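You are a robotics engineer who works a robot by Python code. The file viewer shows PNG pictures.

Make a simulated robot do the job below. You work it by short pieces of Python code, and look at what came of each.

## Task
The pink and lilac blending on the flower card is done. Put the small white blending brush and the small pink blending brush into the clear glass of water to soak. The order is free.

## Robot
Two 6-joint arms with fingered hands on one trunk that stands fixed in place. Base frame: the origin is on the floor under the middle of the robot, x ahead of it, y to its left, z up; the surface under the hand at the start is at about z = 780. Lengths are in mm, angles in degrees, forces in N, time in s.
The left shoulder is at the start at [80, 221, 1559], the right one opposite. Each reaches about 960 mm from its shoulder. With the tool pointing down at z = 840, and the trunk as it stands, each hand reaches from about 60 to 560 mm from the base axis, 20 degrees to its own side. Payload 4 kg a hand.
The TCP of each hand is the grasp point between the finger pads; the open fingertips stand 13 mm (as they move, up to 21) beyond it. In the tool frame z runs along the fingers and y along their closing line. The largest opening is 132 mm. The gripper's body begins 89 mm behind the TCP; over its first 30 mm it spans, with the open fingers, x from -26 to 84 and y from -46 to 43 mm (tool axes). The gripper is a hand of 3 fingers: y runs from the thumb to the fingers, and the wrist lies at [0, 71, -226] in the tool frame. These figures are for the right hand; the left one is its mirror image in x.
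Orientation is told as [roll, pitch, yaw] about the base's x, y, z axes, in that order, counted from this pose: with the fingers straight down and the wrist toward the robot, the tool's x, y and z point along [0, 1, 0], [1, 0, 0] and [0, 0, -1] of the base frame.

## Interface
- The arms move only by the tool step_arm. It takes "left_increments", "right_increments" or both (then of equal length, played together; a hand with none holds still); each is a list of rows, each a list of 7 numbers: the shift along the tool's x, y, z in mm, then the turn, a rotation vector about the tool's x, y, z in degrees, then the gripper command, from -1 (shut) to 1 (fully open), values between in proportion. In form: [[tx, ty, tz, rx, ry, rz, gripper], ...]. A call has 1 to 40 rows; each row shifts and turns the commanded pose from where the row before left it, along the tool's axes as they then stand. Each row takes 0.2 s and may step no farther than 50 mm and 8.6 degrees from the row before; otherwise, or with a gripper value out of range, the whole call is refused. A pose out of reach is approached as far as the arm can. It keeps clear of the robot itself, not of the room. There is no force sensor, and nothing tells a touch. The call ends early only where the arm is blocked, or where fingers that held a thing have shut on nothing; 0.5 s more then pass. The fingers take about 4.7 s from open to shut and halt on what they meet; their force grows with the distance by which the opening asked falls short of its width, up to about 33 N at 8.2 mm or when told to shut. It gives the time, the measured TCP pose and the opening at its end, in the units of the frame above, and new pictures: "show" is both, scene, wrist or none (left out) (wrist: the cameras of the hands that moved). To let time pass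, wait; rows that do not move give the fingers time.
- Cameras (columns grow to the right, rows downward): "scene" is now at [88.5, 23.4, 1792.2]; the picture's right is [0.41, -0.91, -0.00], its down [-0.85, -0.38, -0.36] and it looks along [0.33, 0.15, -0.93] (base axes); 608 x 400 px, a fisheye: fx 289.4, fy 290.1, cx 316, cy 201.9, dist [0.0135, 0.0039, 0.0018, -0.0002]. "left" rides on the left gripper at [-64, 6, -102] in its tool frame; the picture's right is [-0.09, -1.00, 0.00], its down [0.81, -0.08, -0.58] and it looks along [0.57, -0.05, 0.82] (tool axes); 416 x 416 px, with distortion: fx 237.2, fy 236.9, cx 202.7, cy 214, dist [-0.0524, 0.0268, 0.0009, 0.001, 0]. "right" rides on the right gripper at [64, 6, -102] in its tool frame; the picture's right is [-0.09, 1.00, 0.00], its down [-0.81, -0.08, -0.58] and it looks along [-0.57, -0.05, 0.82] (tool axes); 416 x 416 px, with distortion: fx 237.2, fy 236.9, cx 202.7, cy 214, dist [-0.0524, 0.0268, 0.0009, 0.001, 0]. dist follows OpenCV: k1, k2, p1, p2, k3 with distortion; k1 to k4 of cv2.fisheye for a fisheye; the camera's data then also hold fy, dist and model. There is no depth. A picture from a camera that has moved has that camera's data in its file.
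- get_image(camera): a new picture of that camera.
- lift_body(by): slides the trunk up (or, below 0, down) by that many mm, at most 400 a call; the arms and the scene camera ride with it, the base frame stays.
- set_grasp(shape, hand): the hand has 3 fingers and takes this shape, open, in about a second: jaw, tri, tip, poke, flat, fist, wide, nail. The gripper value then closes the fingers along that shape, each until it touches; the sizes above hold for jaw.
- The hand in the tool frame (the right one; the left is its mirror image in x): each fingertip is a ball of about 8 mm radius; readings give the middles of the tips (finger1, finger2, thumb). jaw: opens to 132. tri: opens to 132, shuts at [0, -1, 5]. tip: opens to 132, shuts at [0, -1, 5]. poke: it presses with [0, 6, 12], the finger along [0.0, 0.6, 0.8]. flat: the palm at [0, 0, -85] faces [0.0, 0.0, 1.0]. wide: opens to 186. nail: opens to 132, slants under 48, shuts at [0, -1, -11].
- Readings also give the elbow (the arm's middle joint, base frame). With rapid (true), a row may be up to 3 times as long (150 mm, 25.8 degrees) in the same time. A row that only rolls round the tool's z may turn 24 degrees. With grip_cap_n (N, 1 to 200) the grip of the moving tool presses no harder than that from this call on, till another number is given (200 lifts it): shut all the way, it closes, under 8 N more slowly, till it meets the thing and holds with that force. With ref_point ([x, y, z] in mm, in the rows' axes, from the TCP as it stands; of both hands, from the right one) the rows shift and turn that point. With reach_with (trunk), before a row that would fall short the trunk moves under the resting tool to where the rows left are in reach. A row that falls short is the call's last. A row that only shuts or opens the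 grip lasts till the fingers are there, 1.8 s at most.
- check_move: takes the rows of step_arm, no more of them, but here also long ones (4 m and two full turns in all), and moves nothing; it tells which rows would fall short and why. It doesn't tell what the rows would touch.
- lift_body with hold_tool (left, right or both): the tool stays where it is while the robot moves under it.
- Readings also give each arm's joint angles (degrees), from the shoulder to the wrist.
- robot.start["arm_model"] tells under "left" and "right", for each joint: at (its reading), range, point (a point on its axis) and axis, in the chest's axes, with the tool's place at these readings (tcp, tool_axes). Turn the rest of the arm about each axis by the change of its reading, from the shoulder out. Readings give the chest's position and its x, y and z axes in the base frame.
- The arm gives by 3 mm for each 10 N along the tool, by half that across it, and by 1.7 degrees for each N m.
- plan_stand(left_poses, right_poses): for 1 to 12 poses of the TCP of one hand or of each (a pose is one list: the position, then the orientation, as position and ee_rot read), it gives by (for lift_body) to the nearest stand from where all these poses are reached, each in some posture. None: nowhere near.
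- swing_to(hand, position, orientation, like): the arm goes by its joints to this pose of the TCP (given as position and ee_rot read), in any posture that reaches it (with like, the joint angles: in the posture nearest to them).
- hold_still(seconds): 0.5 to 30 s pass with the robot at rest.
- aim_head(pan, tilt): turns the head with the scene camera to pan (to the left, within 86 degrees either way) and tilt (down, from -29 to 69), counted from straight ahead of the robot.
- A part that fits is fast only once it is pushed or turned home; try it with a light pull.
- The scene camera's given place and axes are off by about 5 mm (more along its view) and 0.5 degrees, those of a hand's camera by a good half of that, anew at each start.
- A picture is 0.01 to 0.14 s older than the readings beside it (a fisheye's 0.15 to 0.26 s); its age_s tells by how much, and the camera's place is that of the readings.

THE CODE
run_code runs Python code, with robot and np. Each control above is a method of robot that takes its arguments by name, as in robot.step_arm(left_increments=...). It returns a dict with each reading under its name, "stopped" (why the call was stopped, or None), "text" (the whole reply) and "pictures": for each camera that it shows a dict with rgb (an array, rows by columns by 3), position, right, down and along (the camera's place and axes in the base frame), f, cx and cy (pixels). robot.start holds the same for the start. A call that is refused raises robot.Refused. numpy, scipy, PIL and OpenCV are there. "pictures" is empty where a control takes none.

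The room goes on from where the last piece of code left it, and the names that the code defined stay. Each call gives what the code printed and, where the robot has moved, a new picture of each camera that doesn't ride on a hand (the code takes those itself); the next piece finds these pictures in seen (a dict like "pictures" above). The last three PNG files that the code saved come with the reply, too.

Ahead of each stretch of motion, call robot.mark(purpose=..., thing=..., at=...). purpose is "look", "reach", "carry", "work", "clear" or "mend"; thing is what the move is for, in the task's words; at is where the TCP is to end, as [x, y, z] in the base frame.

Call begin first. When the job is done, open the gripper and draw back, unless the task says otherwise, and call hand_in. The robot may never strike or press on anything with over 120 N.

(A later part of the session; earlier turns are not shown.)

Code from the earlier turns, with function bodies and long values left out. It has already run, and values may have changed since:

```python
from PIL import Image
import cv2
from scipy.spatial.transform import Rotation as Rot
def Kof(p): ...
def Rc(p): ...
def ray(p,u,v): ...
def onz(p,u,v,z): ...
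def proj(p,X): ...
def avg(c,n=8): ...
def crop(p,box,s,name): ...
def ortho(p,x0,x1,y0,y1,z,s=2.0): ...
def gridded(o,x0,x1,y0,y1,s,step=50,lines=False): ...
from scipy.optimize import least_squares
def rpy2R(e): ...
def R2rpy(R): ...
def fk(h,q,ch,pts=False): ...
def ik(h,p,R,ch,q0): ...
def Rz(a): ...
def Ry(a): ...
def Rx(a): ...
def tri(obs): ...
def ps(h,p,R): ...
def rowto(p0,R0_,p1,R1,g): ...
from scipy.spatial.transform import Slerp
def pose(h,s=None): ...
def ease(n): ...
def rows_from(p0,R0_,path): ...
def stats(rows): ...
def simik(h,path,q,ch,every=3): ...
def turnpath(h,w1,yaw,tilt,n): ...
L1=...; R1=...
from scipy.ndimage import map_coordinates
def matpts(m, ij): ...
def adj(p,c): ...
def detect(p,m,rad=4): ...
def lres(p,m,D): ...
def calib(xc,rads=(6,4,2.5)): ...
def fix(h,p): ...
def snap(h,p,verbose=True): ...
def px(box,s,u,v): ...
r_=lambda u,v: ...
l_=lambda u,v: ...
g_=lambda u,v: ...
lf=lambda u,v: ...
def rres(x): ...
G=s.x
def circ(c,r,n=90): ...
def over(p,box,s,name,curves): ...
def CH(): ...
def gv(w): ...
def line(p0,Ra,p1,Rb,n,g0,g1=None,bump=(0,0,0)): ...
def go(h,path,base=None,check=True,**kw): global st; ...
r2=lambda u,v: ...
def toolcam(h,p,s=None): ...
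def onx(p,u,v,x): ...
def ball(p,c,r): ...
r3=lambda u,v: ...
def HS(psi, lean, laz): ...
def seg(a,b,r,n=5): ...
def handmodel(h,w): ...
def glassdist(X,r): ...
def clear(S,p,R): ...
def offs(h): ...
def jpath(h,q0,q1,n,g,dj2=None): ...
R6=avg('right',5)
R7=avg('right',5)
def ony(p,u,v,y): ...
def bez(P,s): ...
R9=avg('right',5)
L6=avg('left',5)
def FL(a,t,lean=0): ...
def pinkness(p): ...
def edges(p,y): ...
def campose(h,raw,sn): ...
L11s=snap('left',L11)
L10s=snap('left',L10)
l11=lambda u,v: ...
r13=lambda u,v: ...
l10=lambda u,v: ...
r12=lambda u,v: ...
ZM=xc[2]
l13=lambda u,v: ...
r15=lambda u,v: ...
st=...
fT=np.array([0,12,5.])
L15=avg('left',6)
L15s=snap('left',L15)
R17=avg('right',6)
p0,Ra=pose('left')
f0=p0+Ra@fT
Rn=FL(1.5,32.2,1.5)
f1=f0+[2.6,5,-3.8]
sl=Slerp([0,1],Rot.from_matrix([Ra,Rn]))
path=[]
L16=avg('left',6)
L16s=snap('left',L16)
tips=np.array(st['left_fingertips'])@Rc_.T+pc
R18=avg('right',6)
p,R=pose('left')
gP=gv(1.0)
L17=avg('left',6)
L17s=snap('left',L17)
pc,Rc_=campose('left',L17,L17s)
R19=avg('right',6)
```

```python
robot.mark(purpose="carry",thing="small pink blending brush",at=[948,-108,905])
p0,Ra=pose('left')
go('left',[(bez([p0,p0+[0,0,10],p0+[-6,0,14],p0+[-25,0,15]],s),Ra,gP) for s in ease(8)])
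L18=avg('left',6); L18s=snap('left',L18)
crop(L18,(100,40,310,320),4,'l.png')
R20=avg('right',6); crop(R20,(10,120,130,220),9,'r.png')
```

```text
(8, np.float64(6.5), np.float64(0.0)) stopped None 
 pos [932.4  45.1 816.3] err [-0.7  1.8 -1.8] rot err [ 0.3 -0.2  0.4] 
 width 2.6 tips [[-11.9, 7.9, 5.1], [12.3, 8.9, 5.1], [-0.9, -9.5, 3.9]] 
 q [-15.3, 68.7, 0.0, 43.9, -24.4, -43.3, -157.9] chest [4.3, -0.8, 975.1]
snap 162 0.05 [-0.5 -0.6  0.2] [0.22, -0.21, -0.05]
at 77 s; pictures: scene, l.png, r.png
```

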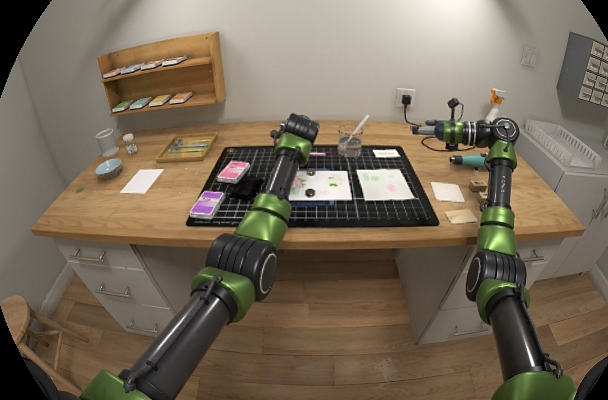

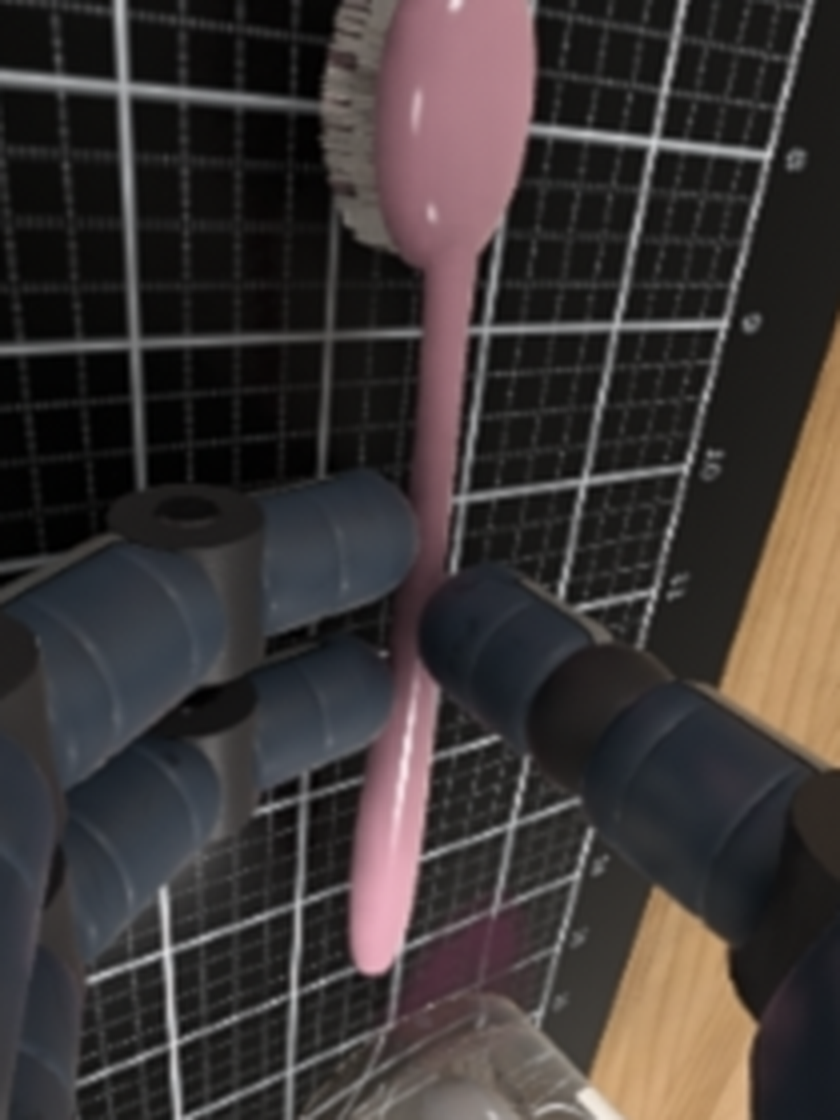

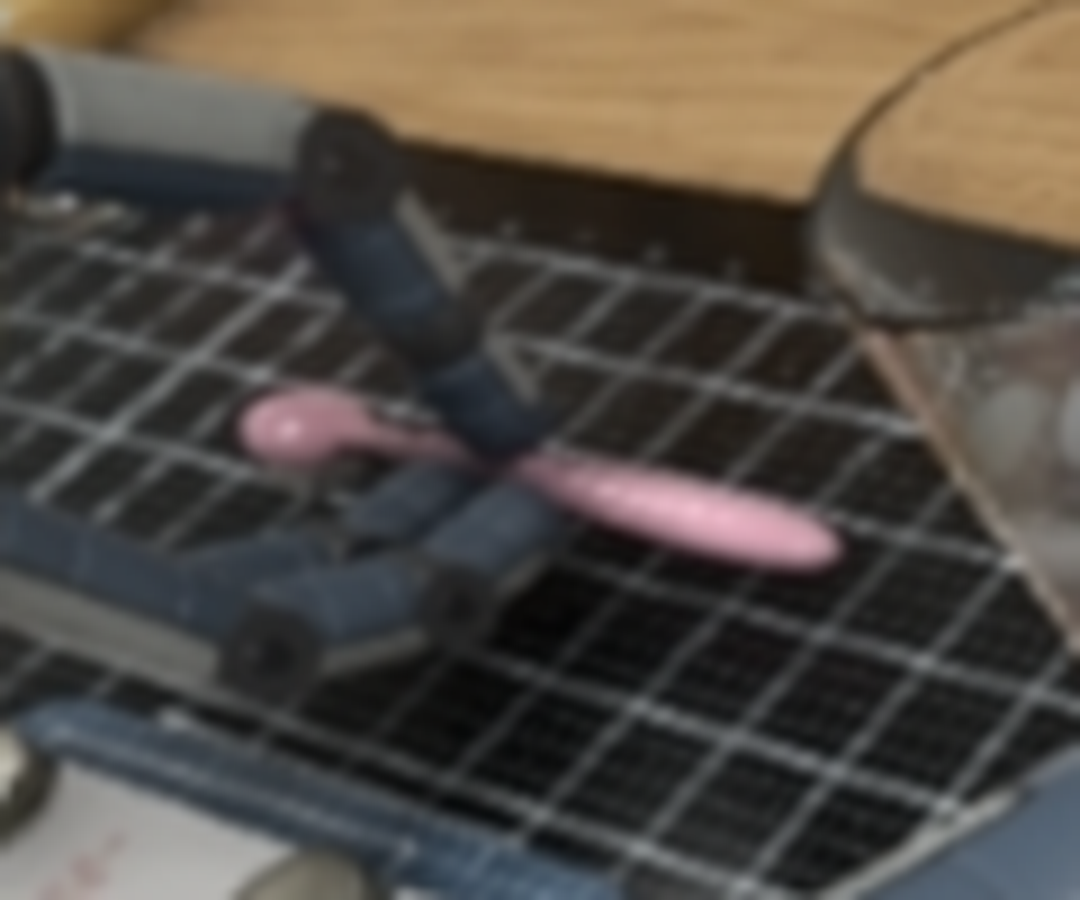

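```python
st=robot.hold_still(seconds=1.5); print(st['left_grip_width'],st['left_fingertips'])
L19=avg('left',6); L19s=snap('left',L19); R21=avg('right',6); R21s=snap('right',R21)
Image.fromarray(np.hstack([np.array(Image.fromarray(a_['rgb']).crop((170,15,250,295)).resize((320,1120),Image.LANCZOS)) for a_ in (L17,L18,L19)])).save('l.png')
crop(R21,(10,80,190,220),6,'r.png')
def blob(p,box):
    k=pinkness(p)[box[1]:box[3],box[0]:box[2]]; w=np.clip((k-15)/15,0,1); Y,X=np.mgrid[box[1]:box[3],box[0]:box[2]]; return round(float((w*X).sum()/w.sum()),2),round(float((w*Y).sum()/w.sum()),2),round(float(w.sum()))
for a_ in (L17,L18,L19): print(blob(a_,(180,10,250,100)),blob(a_,(180,235,215,286)))
l18=lambda u,v:(L18s,*px((100,40),4,u,v)); r20=lambda u,v:(R21s,*px((10,120),9,u,v))
pc,Rc_=campose('left',L18,L18s)
hd=tri([l18(457,112),r20(305,427)]); en=tri([l18(373,965),r20(833,547)]); print(hd,Rc_.T@(hd[0]-pc),en,Rc_.T@(en[0]-pc))
R9s=snap('right',R9); L6s=snap('left',L6)
wEnd=tri([(R9s,*px((0,0),2.5,422,242)),(L6s,*px((80,200),6,386,905))]); print('white end',wEnd)
R7s=snap('right',R7); R6s=snap('right',R6); L1s=snap('left',L1); R1s=snap('right',R1)
rim=[g_(*a) for a in [(110,635),(230,597),(450,616),(640,720),(665,790),(570,900),(380,915),(180,850)]]+[l_(*a) for a in [(137,960),(200,1004),(350,972),(441,900),(360,860)]]+[(R6s,*px((0,0),2.5,*a)) for a in [(467,890),(590,762),(698,880),(585,1013)]]
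G=least_squares(rres,G,diff_step=1e-4).x; print(G)
```

```text
1.6 [[-11.9, 7.9, 5.1], [12.7, 8.6, 5.1], [-0.9, -9.5, 3.9]]
snap 161 0.04 [-0.5 -0.7  0.3] [0.24, -0.22, -0.05]
snap 163 0.06 [-0.4  0.6  0.5] [0.06, -0.0, 0.05]
(222.58, 63.44, 2379) (193.63, 258.05, 746)
(213.55, 62.62, 2519) (197.19, 259.31, 815)
(211.22, 62.44, 2547) (199.02, 259.14, 803)
(array([934.7, 102. , 810. ]), [array([0., 0.]), array([-0.,  0.])]) [-57.    0.2   9.3] (array([943.2, -32. , 801.8]), [array([0.6, 0. ]), array([-0.1,  0.3])]) [77.4 -1.6 15.1]
snap 215 0.06 [-0.2  0.2  0.9] [-0.02, 0.09, 0.07]
snap 337 0.05 [-0.3 -0.4  1.6] [0.24, -0.11, 0.01]
white end (array([ 994.8, -167.9,  917.6]), [array([ 0. , -0.3]), array([-0.1, -0.1])])
snap 44 0.04 [ 0.1 -0.7 -0.5] [-0.17, 0.1, 0.05]
snap 47 0.08 [-0.1 -0.9 -0. ] [-0.08, -0.11, 0.16]
snap 334 0.05 [ 0.5 -0.6  1.5] [0.24, -0.24, 0.05]
snap 379 0.04 [ 0.  -0.   0.4] [0.0, 0.02, -0.04]
[ 968.7 -110.9  878.6   38.9]
at 78 s; pictures: scene, l.png, r.png
```

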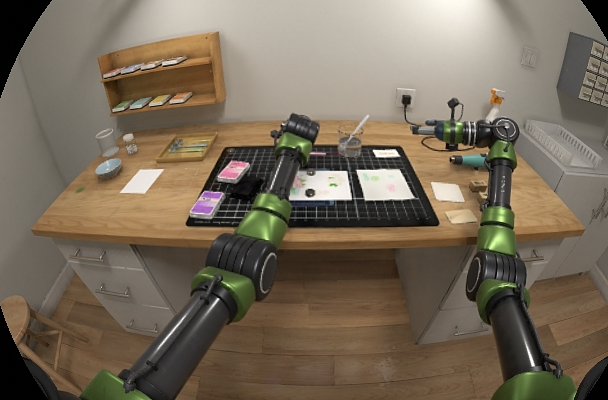

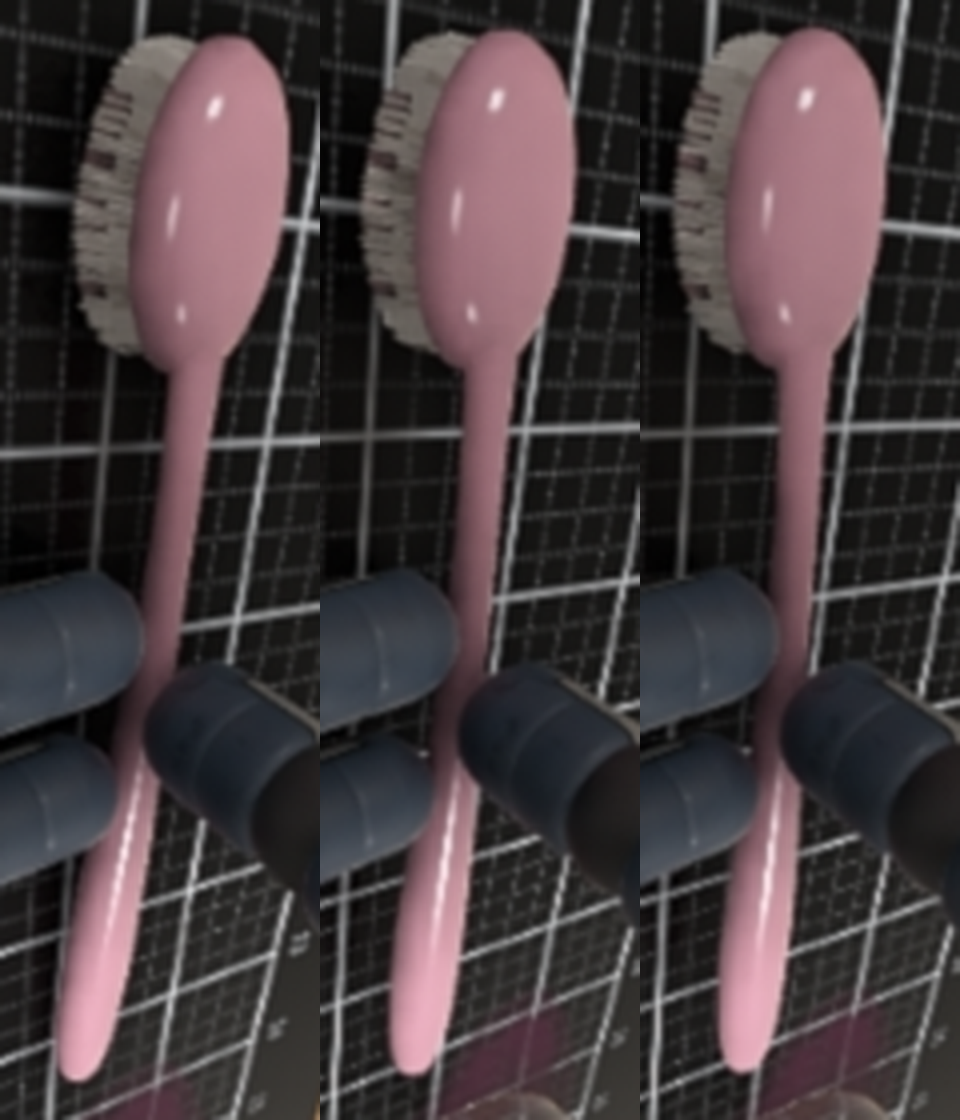

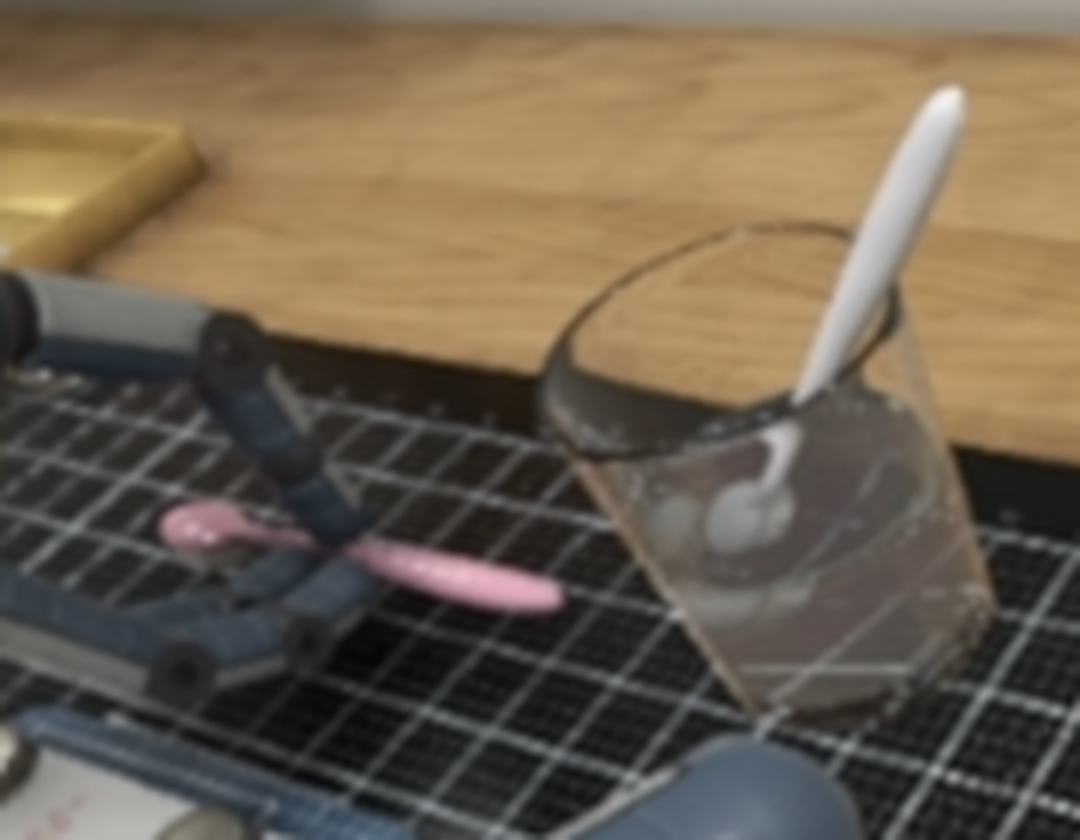

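```python
def shift(a,b,box):
    A=cv2.cvtColor(a['rgb'],cv2.COLOR_RGB2GRAY).astype(np.float32); B=cv2.cvtColor(b['rgb'],cv2.COLOR_RGB2GRAY).astype(np.float32)
    Y,X=np.mgrid[box[1]:box[3],box[0]:box[2]]; T=A[box[1]:box[3],box[0]:box[2]]
    s=least_squares(lambda d:(map_coordinates(B,[Y+d[1],X+d[0]],order=3)*d[2]-T).ravel(),[.1,.1,1.],diff_step=1e-2); return np.round(s.x[:2],2).tolist()
seq=[L18,L19]
for i in range(2):
    st=robot.hold_still(seconds=1.0); seq.append(avg('left',6)); print(st['left_grip_width'])
for a_ in seq:
    print('head',blob(a_,(180,10,250,100)),'end',blob(a_,(180,235,215,286)),'f1',shift(L18,a_,(160,160,190,195)),'f2',shift(L18,a_,(160,202,188,232)),'th',shift(L18,a_,(215,180,250,220)))
Image.fromarray(np.hstack([np.array(Image.fromarray(a_['rgb']).crop((170,15,250,295)).resize((320,1120),Image.LANCZOS)) for a_ in seq])).save('l.png')
```

```text
1.6
1.6
head (213.55, 62.62, 2519) end (197.19, 259.31, 815) f1 [0.0, -0.0] f2 [0.0, -0.0] th [0.0, -0.0]
head (211.22, 62.44, 2547) end (199.02, 259.14, 803) f1 [0.07, -0.03] f2 [1.06, -0.11] th [-0.04, -0.46]
head (211.23, 62.45, 2541) end (199.02, 259.14, 801) f1 [0.08, -0.03] f2 [1.08, -0.1] th [-0.07, -0.5]
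head (211.25, 62.44, 2537) end (198.99, 259.06, 797) f1 [0.07, -0.03] f2 [1.07, -0.11] th [-0.04, -0.47]
at 80 s; pictures: scene, l.png
```

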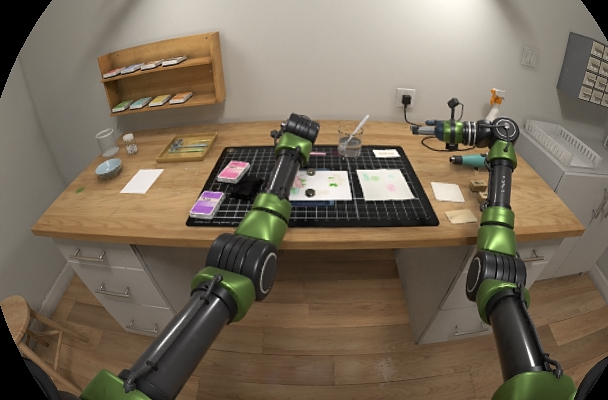

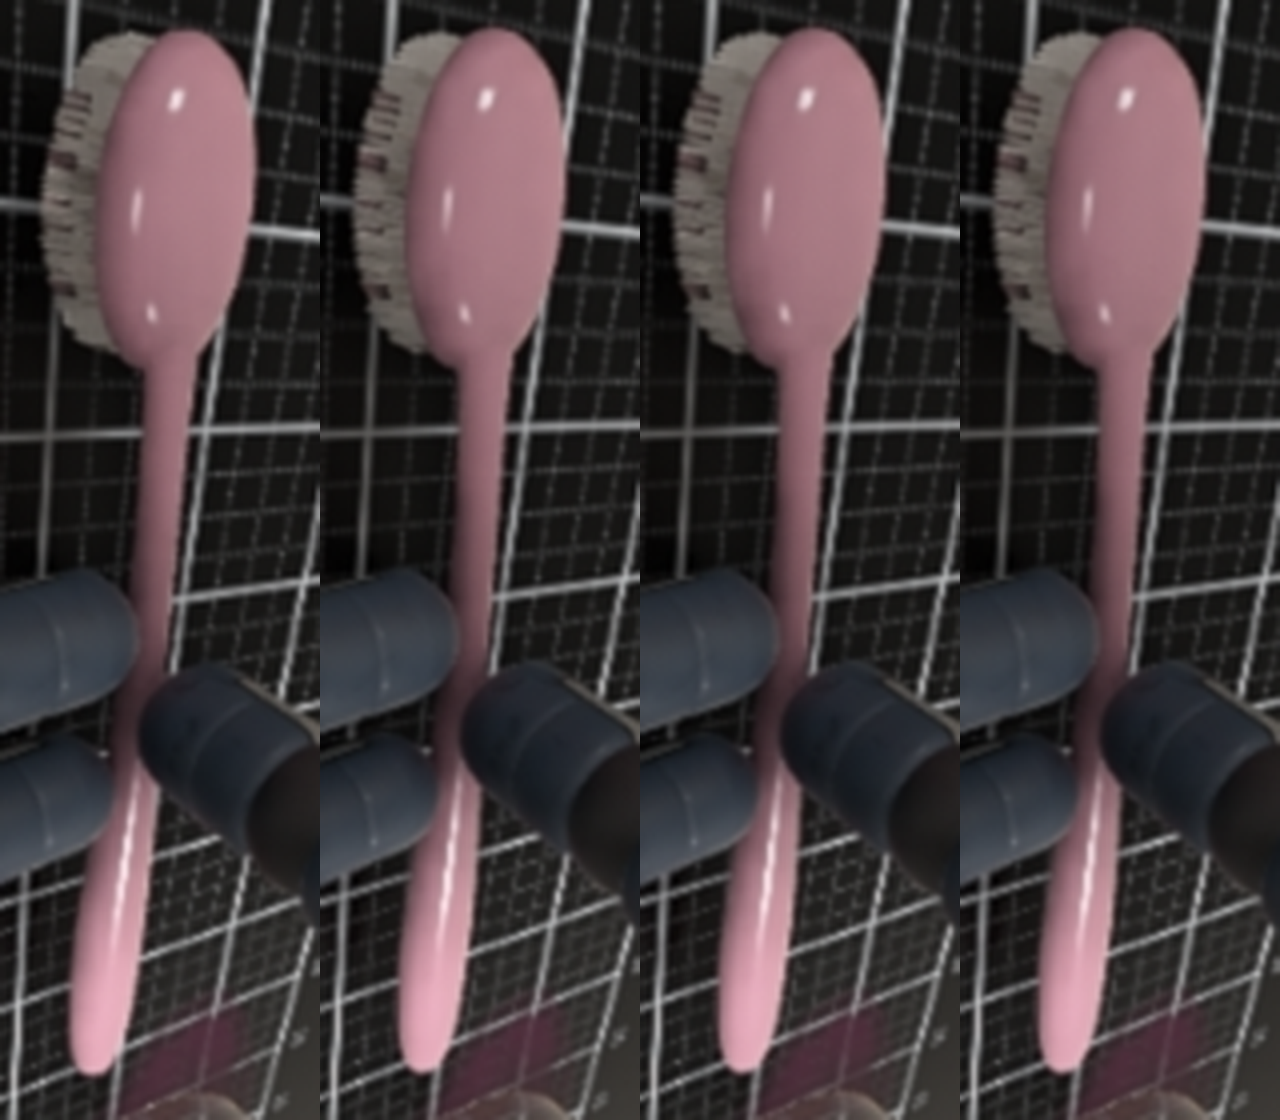

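```python
def jawmodel(w):
    o=w/2; S=[]
    for x in (12,-12): S+=seg((x,8+o,5),(x,24+o*.8,-13),8.3)+[(x,24+o*.8,-13,10.5)]+seg((x,24+o*.8,-13),(x,39+o*.5,-44),10)+seg((x,39+o*.5,-44),(x,34,-95),12)
    S+=seg((0,-9-o,4),(0,-23-o*.8,-17),9.5)+seg((0,-23-o*.8,-17),(0,-42-o*.5,-44),11)+seg((0,-42-o*.5,-44),(0,-32,-95),13)
    S+=seg((0,-20,-112),(0,20,-112),34,3)+[(-64,6,-104,22),(-78,6,-120,25),(35,0,-115,14)]+seg((0,10,-150),(0,71,-226),58,4)
    return np.array(S)
BP=np.array(seg((76,-2.7,16),(20,-1,10),5.5,6)+seg((10,-.5,9.5),(-42,.7,9),3,6)+seg((-52,4,11),(-62,4,11),12,2)); tipP=np.array([-73,3,10.])
WB=np.array(seg((969,-93,810),(995,-169,919),6,16))
def wclear(S,p,R):
    X=S[:,:3]@R.T+p; return round((np.linalg.norm(X[:,None]-WB[None,:,:3],axis=2)-S[:,3:]-6).min(),1)
JM=jawmodel(2)
Rp=HS(-36,13,-62); pD=np.array([953,-109,832])-Rp@tipP; pU=np.array([955,-109,897])-Rp@tipP
print(pD,'brush',clear(BP,pD,Rp),wclear(BP,pD,Rp),'hand',clear(JM,pD,Rp),clear(jawmodel(30),pD,Rp),wclear(jawmodel(30),pD,Rp))
p0,Ra=pose('left'); sl=Slerp([0,1],Rot.from_matrix([Ra,Rp])); n=24
path=[(bez([p0,p0+[-5,0,70],pU+[-10,55,5],pU],s),sl(min(1,s)).as_matrix(),gP) for s in ease(n)]
for i,(p,R,g) in enumerate(path):
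    if i%2==1: print(i,p,'tip',p+R@tipP,*clear(BP,p,R),wclear(BP,p,R),*clear(JM,p,R))
q=simik('left',path,st['left_joint angles'],CH(),3); print(ik('left',pD,Rp,CH(),q))
rows=rows_from(p0,Ra,path+line(pU,Rp,pD,Rp,8,gP)); print(stats(rows),robot.check_move(left_increments=rows)['text'])
```

```text
[ 954.5 -115.4  905.4] brush (np.float64(8.1), np.float64(42.4)) 3.8 hand (np.float64(3.9), np.float64(40.1)) (np.float64(2.7), np.float64(40.1)) 29.6
1 [932.1  44.8 820.6] tip [932.5 117.8 810.6] 42.7 9.2 55.0 104.6 15.2
3 [931.7  43.2 832.2] tip [931.  115.4 816.9] 39.2 16.3 54.7 102.3 26.0
5 [931.7  37.8 850.2] tip [929.6 107.7 826.9] 31.6 27.6 61.0 94.6 42.6
7 [932.8  26.4 872.7] tip [929.3  92.3 839.9] 20.5 42.1 72.7 80.5 63.8
9 [935.2   8.5 897.5] tip [930.5  68.2 854.5] 38.5 58.4 82.6 63.1 87.3
11 [938.8 -14.6 921.5] tip [933.5  36.9 869.1] 56.8 74.7 89.8 54.3 110.5
13 [943.1 -40.3 942.2] tip [937.8   1.5 881.7] 51.5 88.9 94.4 51.8 130.7
15 [947.5 -65.2 957.3] tip [942.8 -33.7 890.9] 27.5 99.3 81.5 54.8 130.8
17 [951.3 -86.6 966.3] tip [947.5 -64.7 896. ] 14.0 105.4 61.8 63.9 123.6
19 [ 954.1 -102.4  970.1] tip [951.5 -88.6 897.7] 19.3 107.6 45.9 67.6 115.1
21 [ 955.9 -112.1  970.6] tip [ 954.1 -103.7  897.4] 25.0 107.7 35.4 68.4 108.0
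23 [ 956.5 -115.4  970.4] tip [ 955. -109.  897.] 25.6 107.4 31.8 68.4 105.1
0 [932.3  44.9 817.5] [ -15.3   68.5   44.4  -24.4  -43.8 -157.8] 0.0
3 [931.7  43.2 832.2] [ -14.7   68.1   47.3  -22.5  -45.  -154.5] 0.0
6 [932.1  32.9 861. ] [ -14.2   68.3   50.5  -20.7  -46.2 -146.3] 0.0
9 [935.2   8.5 897.5] [ -14.6   69.6   51.5  -21.1  -46.2 -132.9] 0.0
12 [940.9 -27.3 932.5] [ -16.1   71.4   49.9  -24.7  -44.7 -115.2] 0.0
15 [947.5 -65.2 957.3] [-18.4  73.1  46.3 -31.2 -42.3 -95.2] 0.0
18 [952.8 -95.2 968.7] [-20.5  74.2  42.  -38.9 -39.9 -76.2] 0.0
21 [ 955.9 -112.1  970.6] [-21.8  74.7  38.6 -44.8 -38.4 -62.9] 0.0
23 [ 956.5 -115.4  970.4] [-22.   74.8  37.8 -46.2 -38.1 -59.9] 0.0
(array([-22.1,  68.8,   0. ,  39.3, -50.8, -35.2, -54.2]), np.float64(6.840365012527525e-13))
(32, np.float64(17.0), np.float64(5.1)) every row is in reach
left fingertips at the last pose, as now bent (base frame): [[953.0, -122.0, 891.0], [955.0, -126.0, 914.0], [964.0, -109.0, 905.0]]
at 80 s; pictures: scene
```

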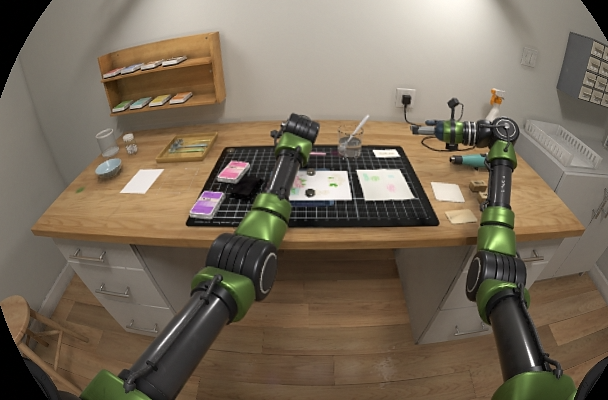

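```python
pU=pU+[0,0,4]
path=[(bez([p0,p0+[-8,8,75],pU+[-10,58,10],pU],s),sl(min(1,s)).as_matrix(),gP) for s in ease(22)]
print(min(clear(BP,p,R)[0] for p,R,g in path))
robot.mark(purpose="carry",thing="small pink blending brush",at=[float(v) for v in pD])
go('left',path)
L20=avg('left',5); R22=avg('right',5); R22s=snap('right',R22); p,R=pose('left')
crop(L20,(0,0,416,416),2.2,'l.png'); print(blob(L20,(180,10,250,100)))
over(R22s,(40,0,230,210),5,'r.png',[circ(G[:3],G[3],40),BP[:,:3]@R.T+p,[p+R@tipP]])
S8=avg('scene',6); crop(S8,(270,70,400,180),8,'s.png')
```

```text
19.7
(22, np.float64(19.0), np.float64(5.5)) stopped None 
 pos [ 957.5 -116.6  973.8] err [ 1.  -1.2 -0.6] rot err [-0.3 -0.1 -0.3] 
 width 1.6 tips [[-11.9, 7.9, 5.1], [12.7, 8.6, 5.1], [-0.9, -9.5, 3.9]] 
 q [-21.9, 75.5, 0.0, 37.5, -45.6, -37.9, -60.3] chest [4.3, -1.1, 975.1]
snap 229 0.06 [-0.3  0.5  0.6] [0.04, -0.02, 0.04]
(211.92, 58.31, 2854)
at 86 s; pictures: scene, l.png, r.png, s.png
```

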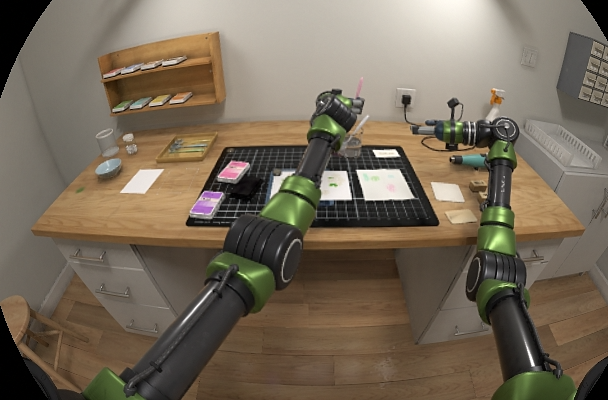

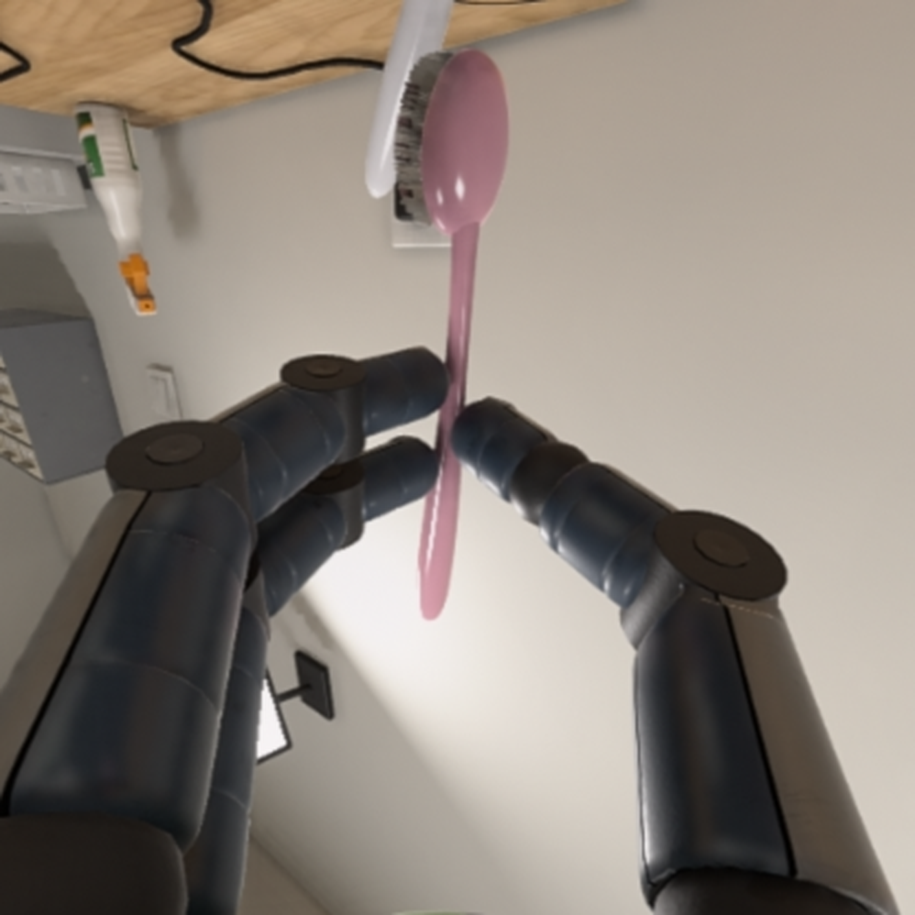

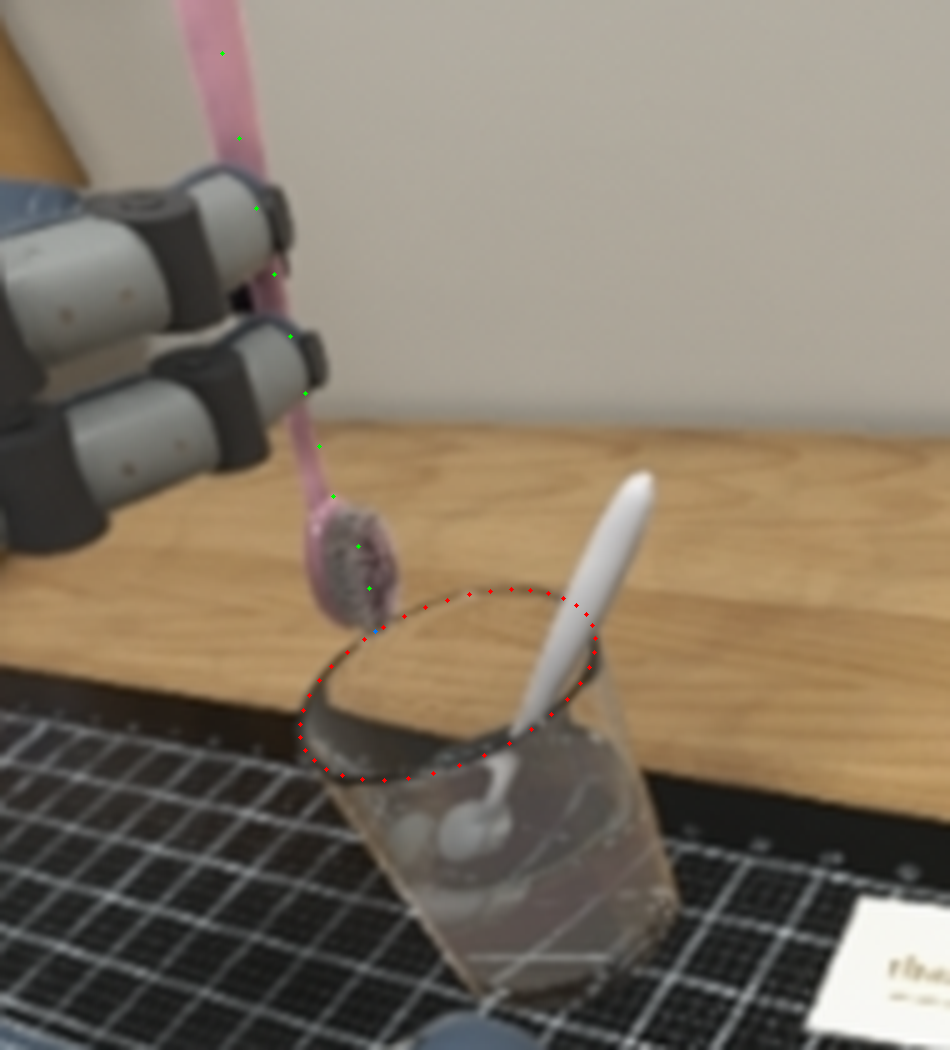

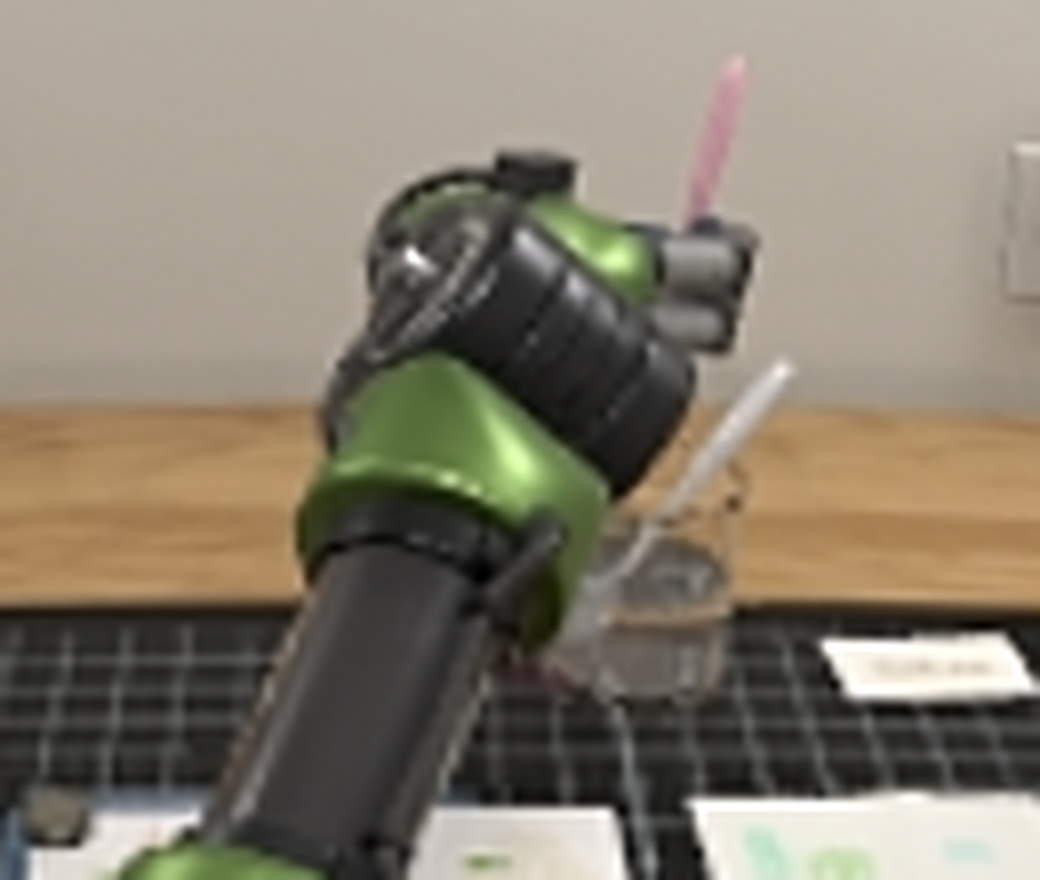

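```python
BP[:,2]-=2.3; tipP[2]-=2.3; pD=np.array([953.5,-109,832.3])-Rp@tipP
print(clear(BP,pD,Rp),wclear(BP,pD,Rp),clear(jawmodel(30),pD,Rp))
go('left',line(*pose('left'),pD,Rp,10,gP))
L21=avg('left',5); R23=avg('right',5); crop(L21,(0,0,416,416),2.2,'l.png'); crop(R23,(10,10,210,220),5,'r.png')
```

```text
(np.float64(8.6), np.float64(42.7)) 3.4 (np.float64(2.6), np.float64(40.0))
(10, np.float64(10.1), np.float64(0.1)) stopped None 
 pos [ 955.8 -114.   903.6] err [-1.   2.7 -1.7] rot err [-0.1  0.1  0.3] 
 width 1.6 tips [[-11.9, 7.9, 5.1], [12.7, 8.6, 5.1], [-0.9, -9.5, 3.9]] 
 q [-22.1, 69.2, 0.0, 38.9, -51.3, -35.1, -53.5] chest [4.3, -1.1, 975.1]
at 88 s; pictures: scene, l.png, r.png
```

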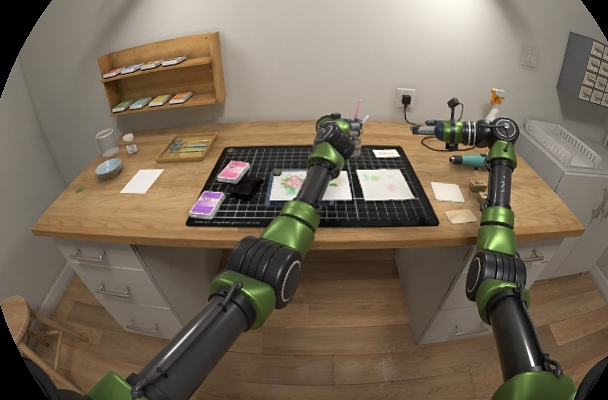

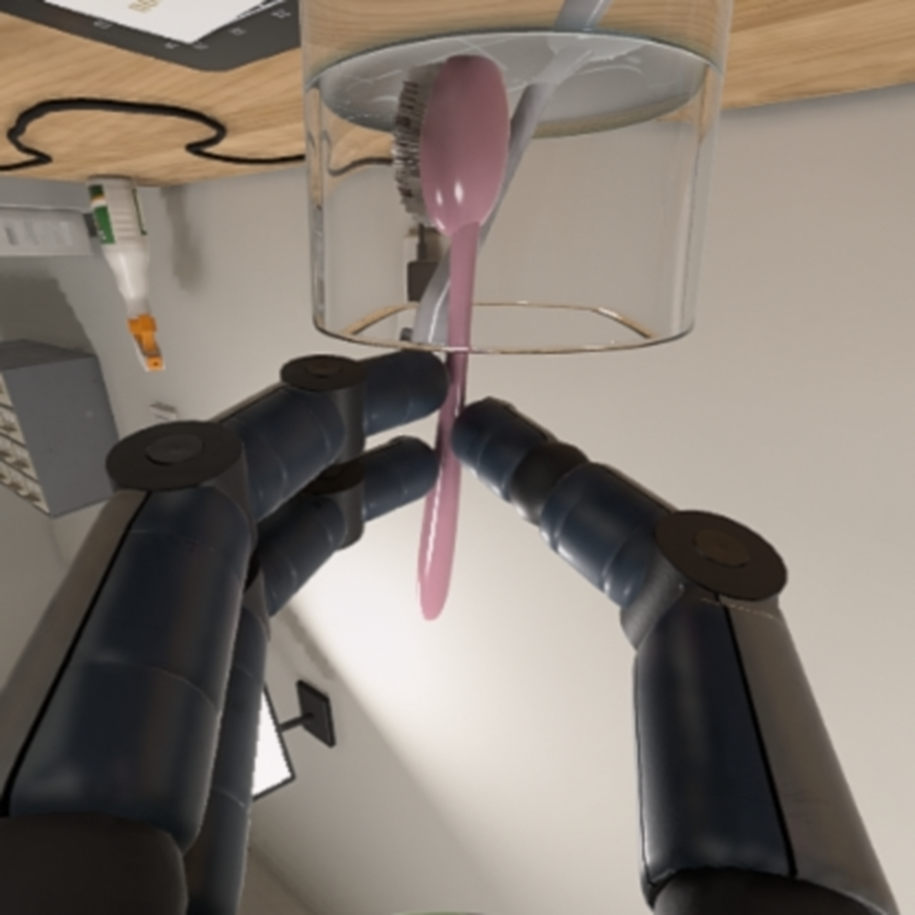

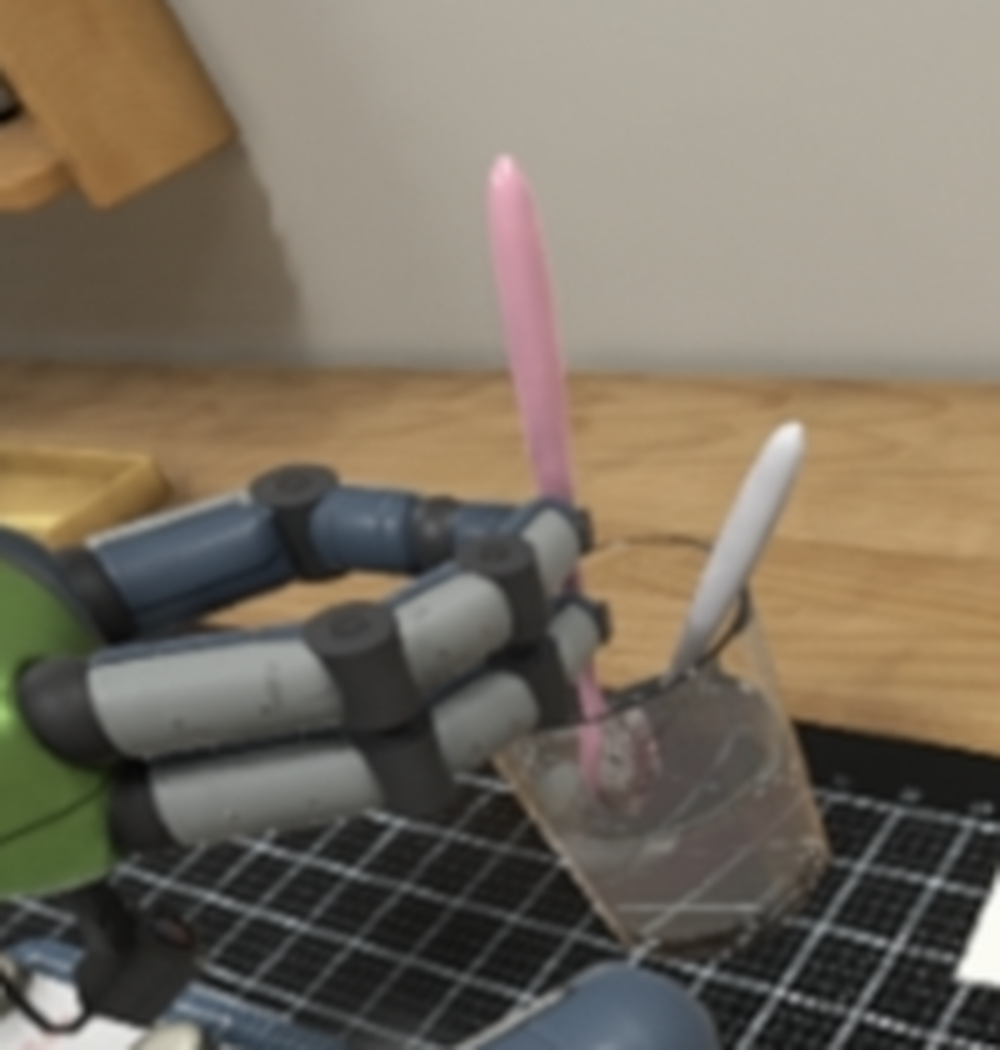

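```python
robot.mark(purpose="clear",thing="small pink blending brush",at=[840,120,975])
p,R=pose('left')
go('left',[(p+[0,0,z],R,gv(w)) for z,w in ((.6,5),(1.2,8.5),(1.8,12),(2.4,16),(3,20),(3.3,24))],check=False)
L22=avg('left',5); R24=avg('right',5); crop(L22,(0,0,416,416),2.2,'l.png'); crop(R24,(10,10,210,220),5,'r.png')
```

```text
(6, np.float64(0.6), np.float64(0.0)) stopped None 
 pos [ 957.3 -113.8  907.1] err [1.5 0.2 0.2] rot err [0. 0. 0.] 
 width 23.0 tips [[-12.2, 20.2, 5.3], [11.4, 20.0, 4.8], [-0.7, -21.6, 3.6]] 
 q [-22.0, 69.6, 0.0, 38.5, -51.2, -35.1, -53.7] chest [4.3, -1.1, 975.1]
at 90 s; pictures: scene, l.png, r.png
```

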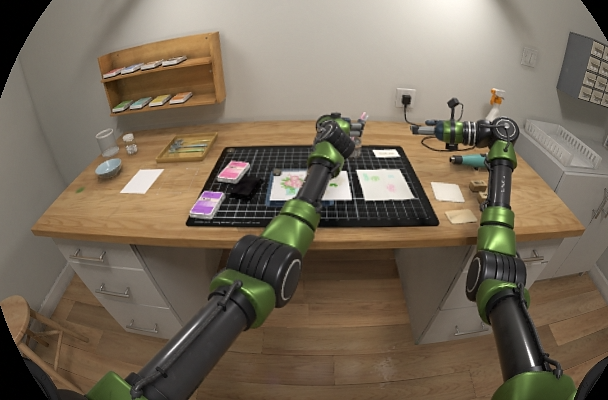

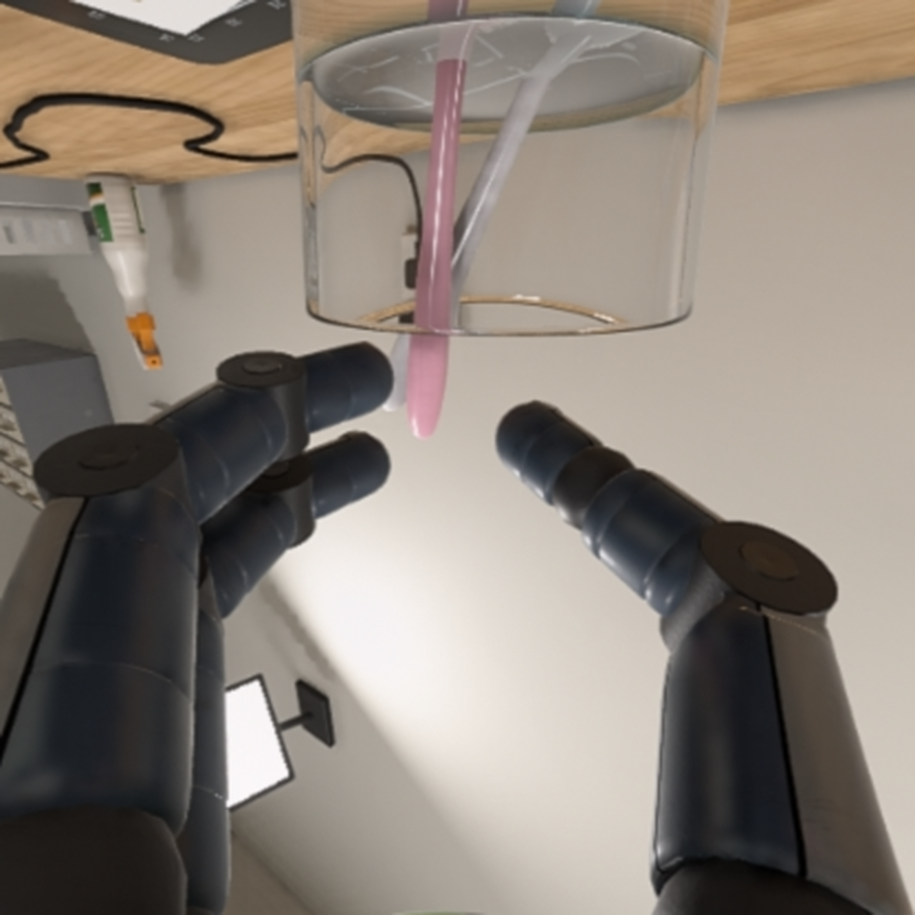

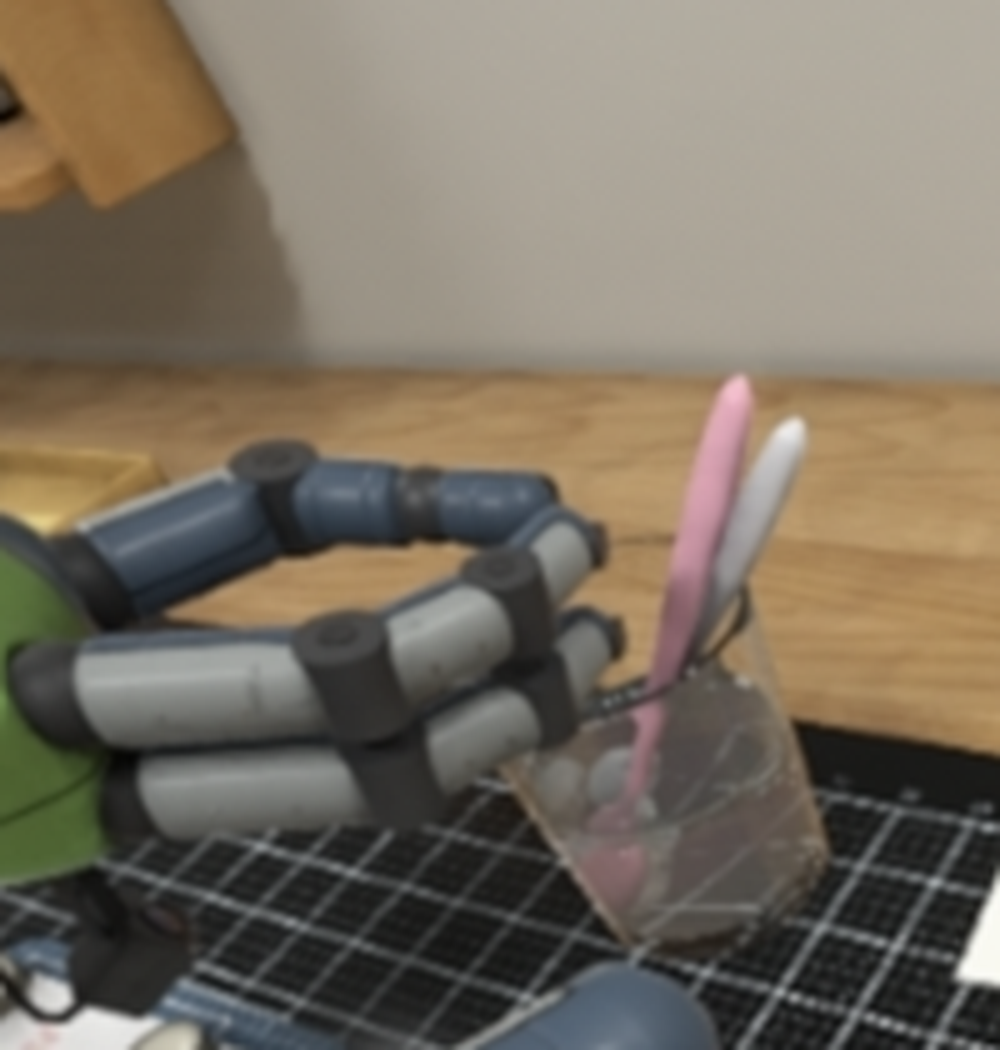

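```python
p0,Ra=pose('left'); p1=np.array([860,110,985.]); Rb=HS(-22,13,-45); sl=Slerp([0,1],Rot.from_matrix([Ra,Rb])); back=-Ra[:,2]; n=16
path=[(bez([p0,p0+back*30+[0,0,18],p0+back*100+[0,20,50],p1],s),sl(min(1,s)).as_matrix(),gv(24) if i<3 else 1.0) for i,s in enumerate(ease(n))]
print([clear(jawmodel(24+6*max(0,i-2)),p,R)[0] for i,(p,R,g) in enumerate(path)][:8])
robot.mark(purpose="clear",thing="small pink blending brush",at=[860,110,985])
go('left',path)
R25=avg('right',6); R25s=snap('right',R25)
over(R25s,(0,50,270,280),4,'r.png',[circ(G[:3],G[3],30)])
S9=avg('scene',6); crop(S9,(180,90,470,240),4,'s.png'); crop(S9,(325,100,385,165),14,'l.png')
```

```text
[np.float64(6.1), np.float64(8.5), np.float64(12.0), np.float64(16.6), np.float64(23.5), np.float64(33.6), np.float64(46.8), np.float64(62.5)]
(16, np.float64(28.0), np.float64(1.3)) stopped None 
 pos [859.5 109.7 987.5] err [-0.5 -0.3  2.5] rot err [ 0.4  0.  -0.5] 
 width 130.4 tips [[-12.3, 73.6, 5.4], [11.8, 74.8, 5.3], [-0.5, -75.8, 4.3]] 
 q [-9.8, 52.4, 0.0, 91.7, -31.2, -64.1, -84.2] chest [4.0, -0.6, 975.1]
snap 230 0.06 [-0.3  0.6  0.6] [0.04, -0.02, 0.05]
at 95 s; pictures: scene, r.png, s.png, l.png
```

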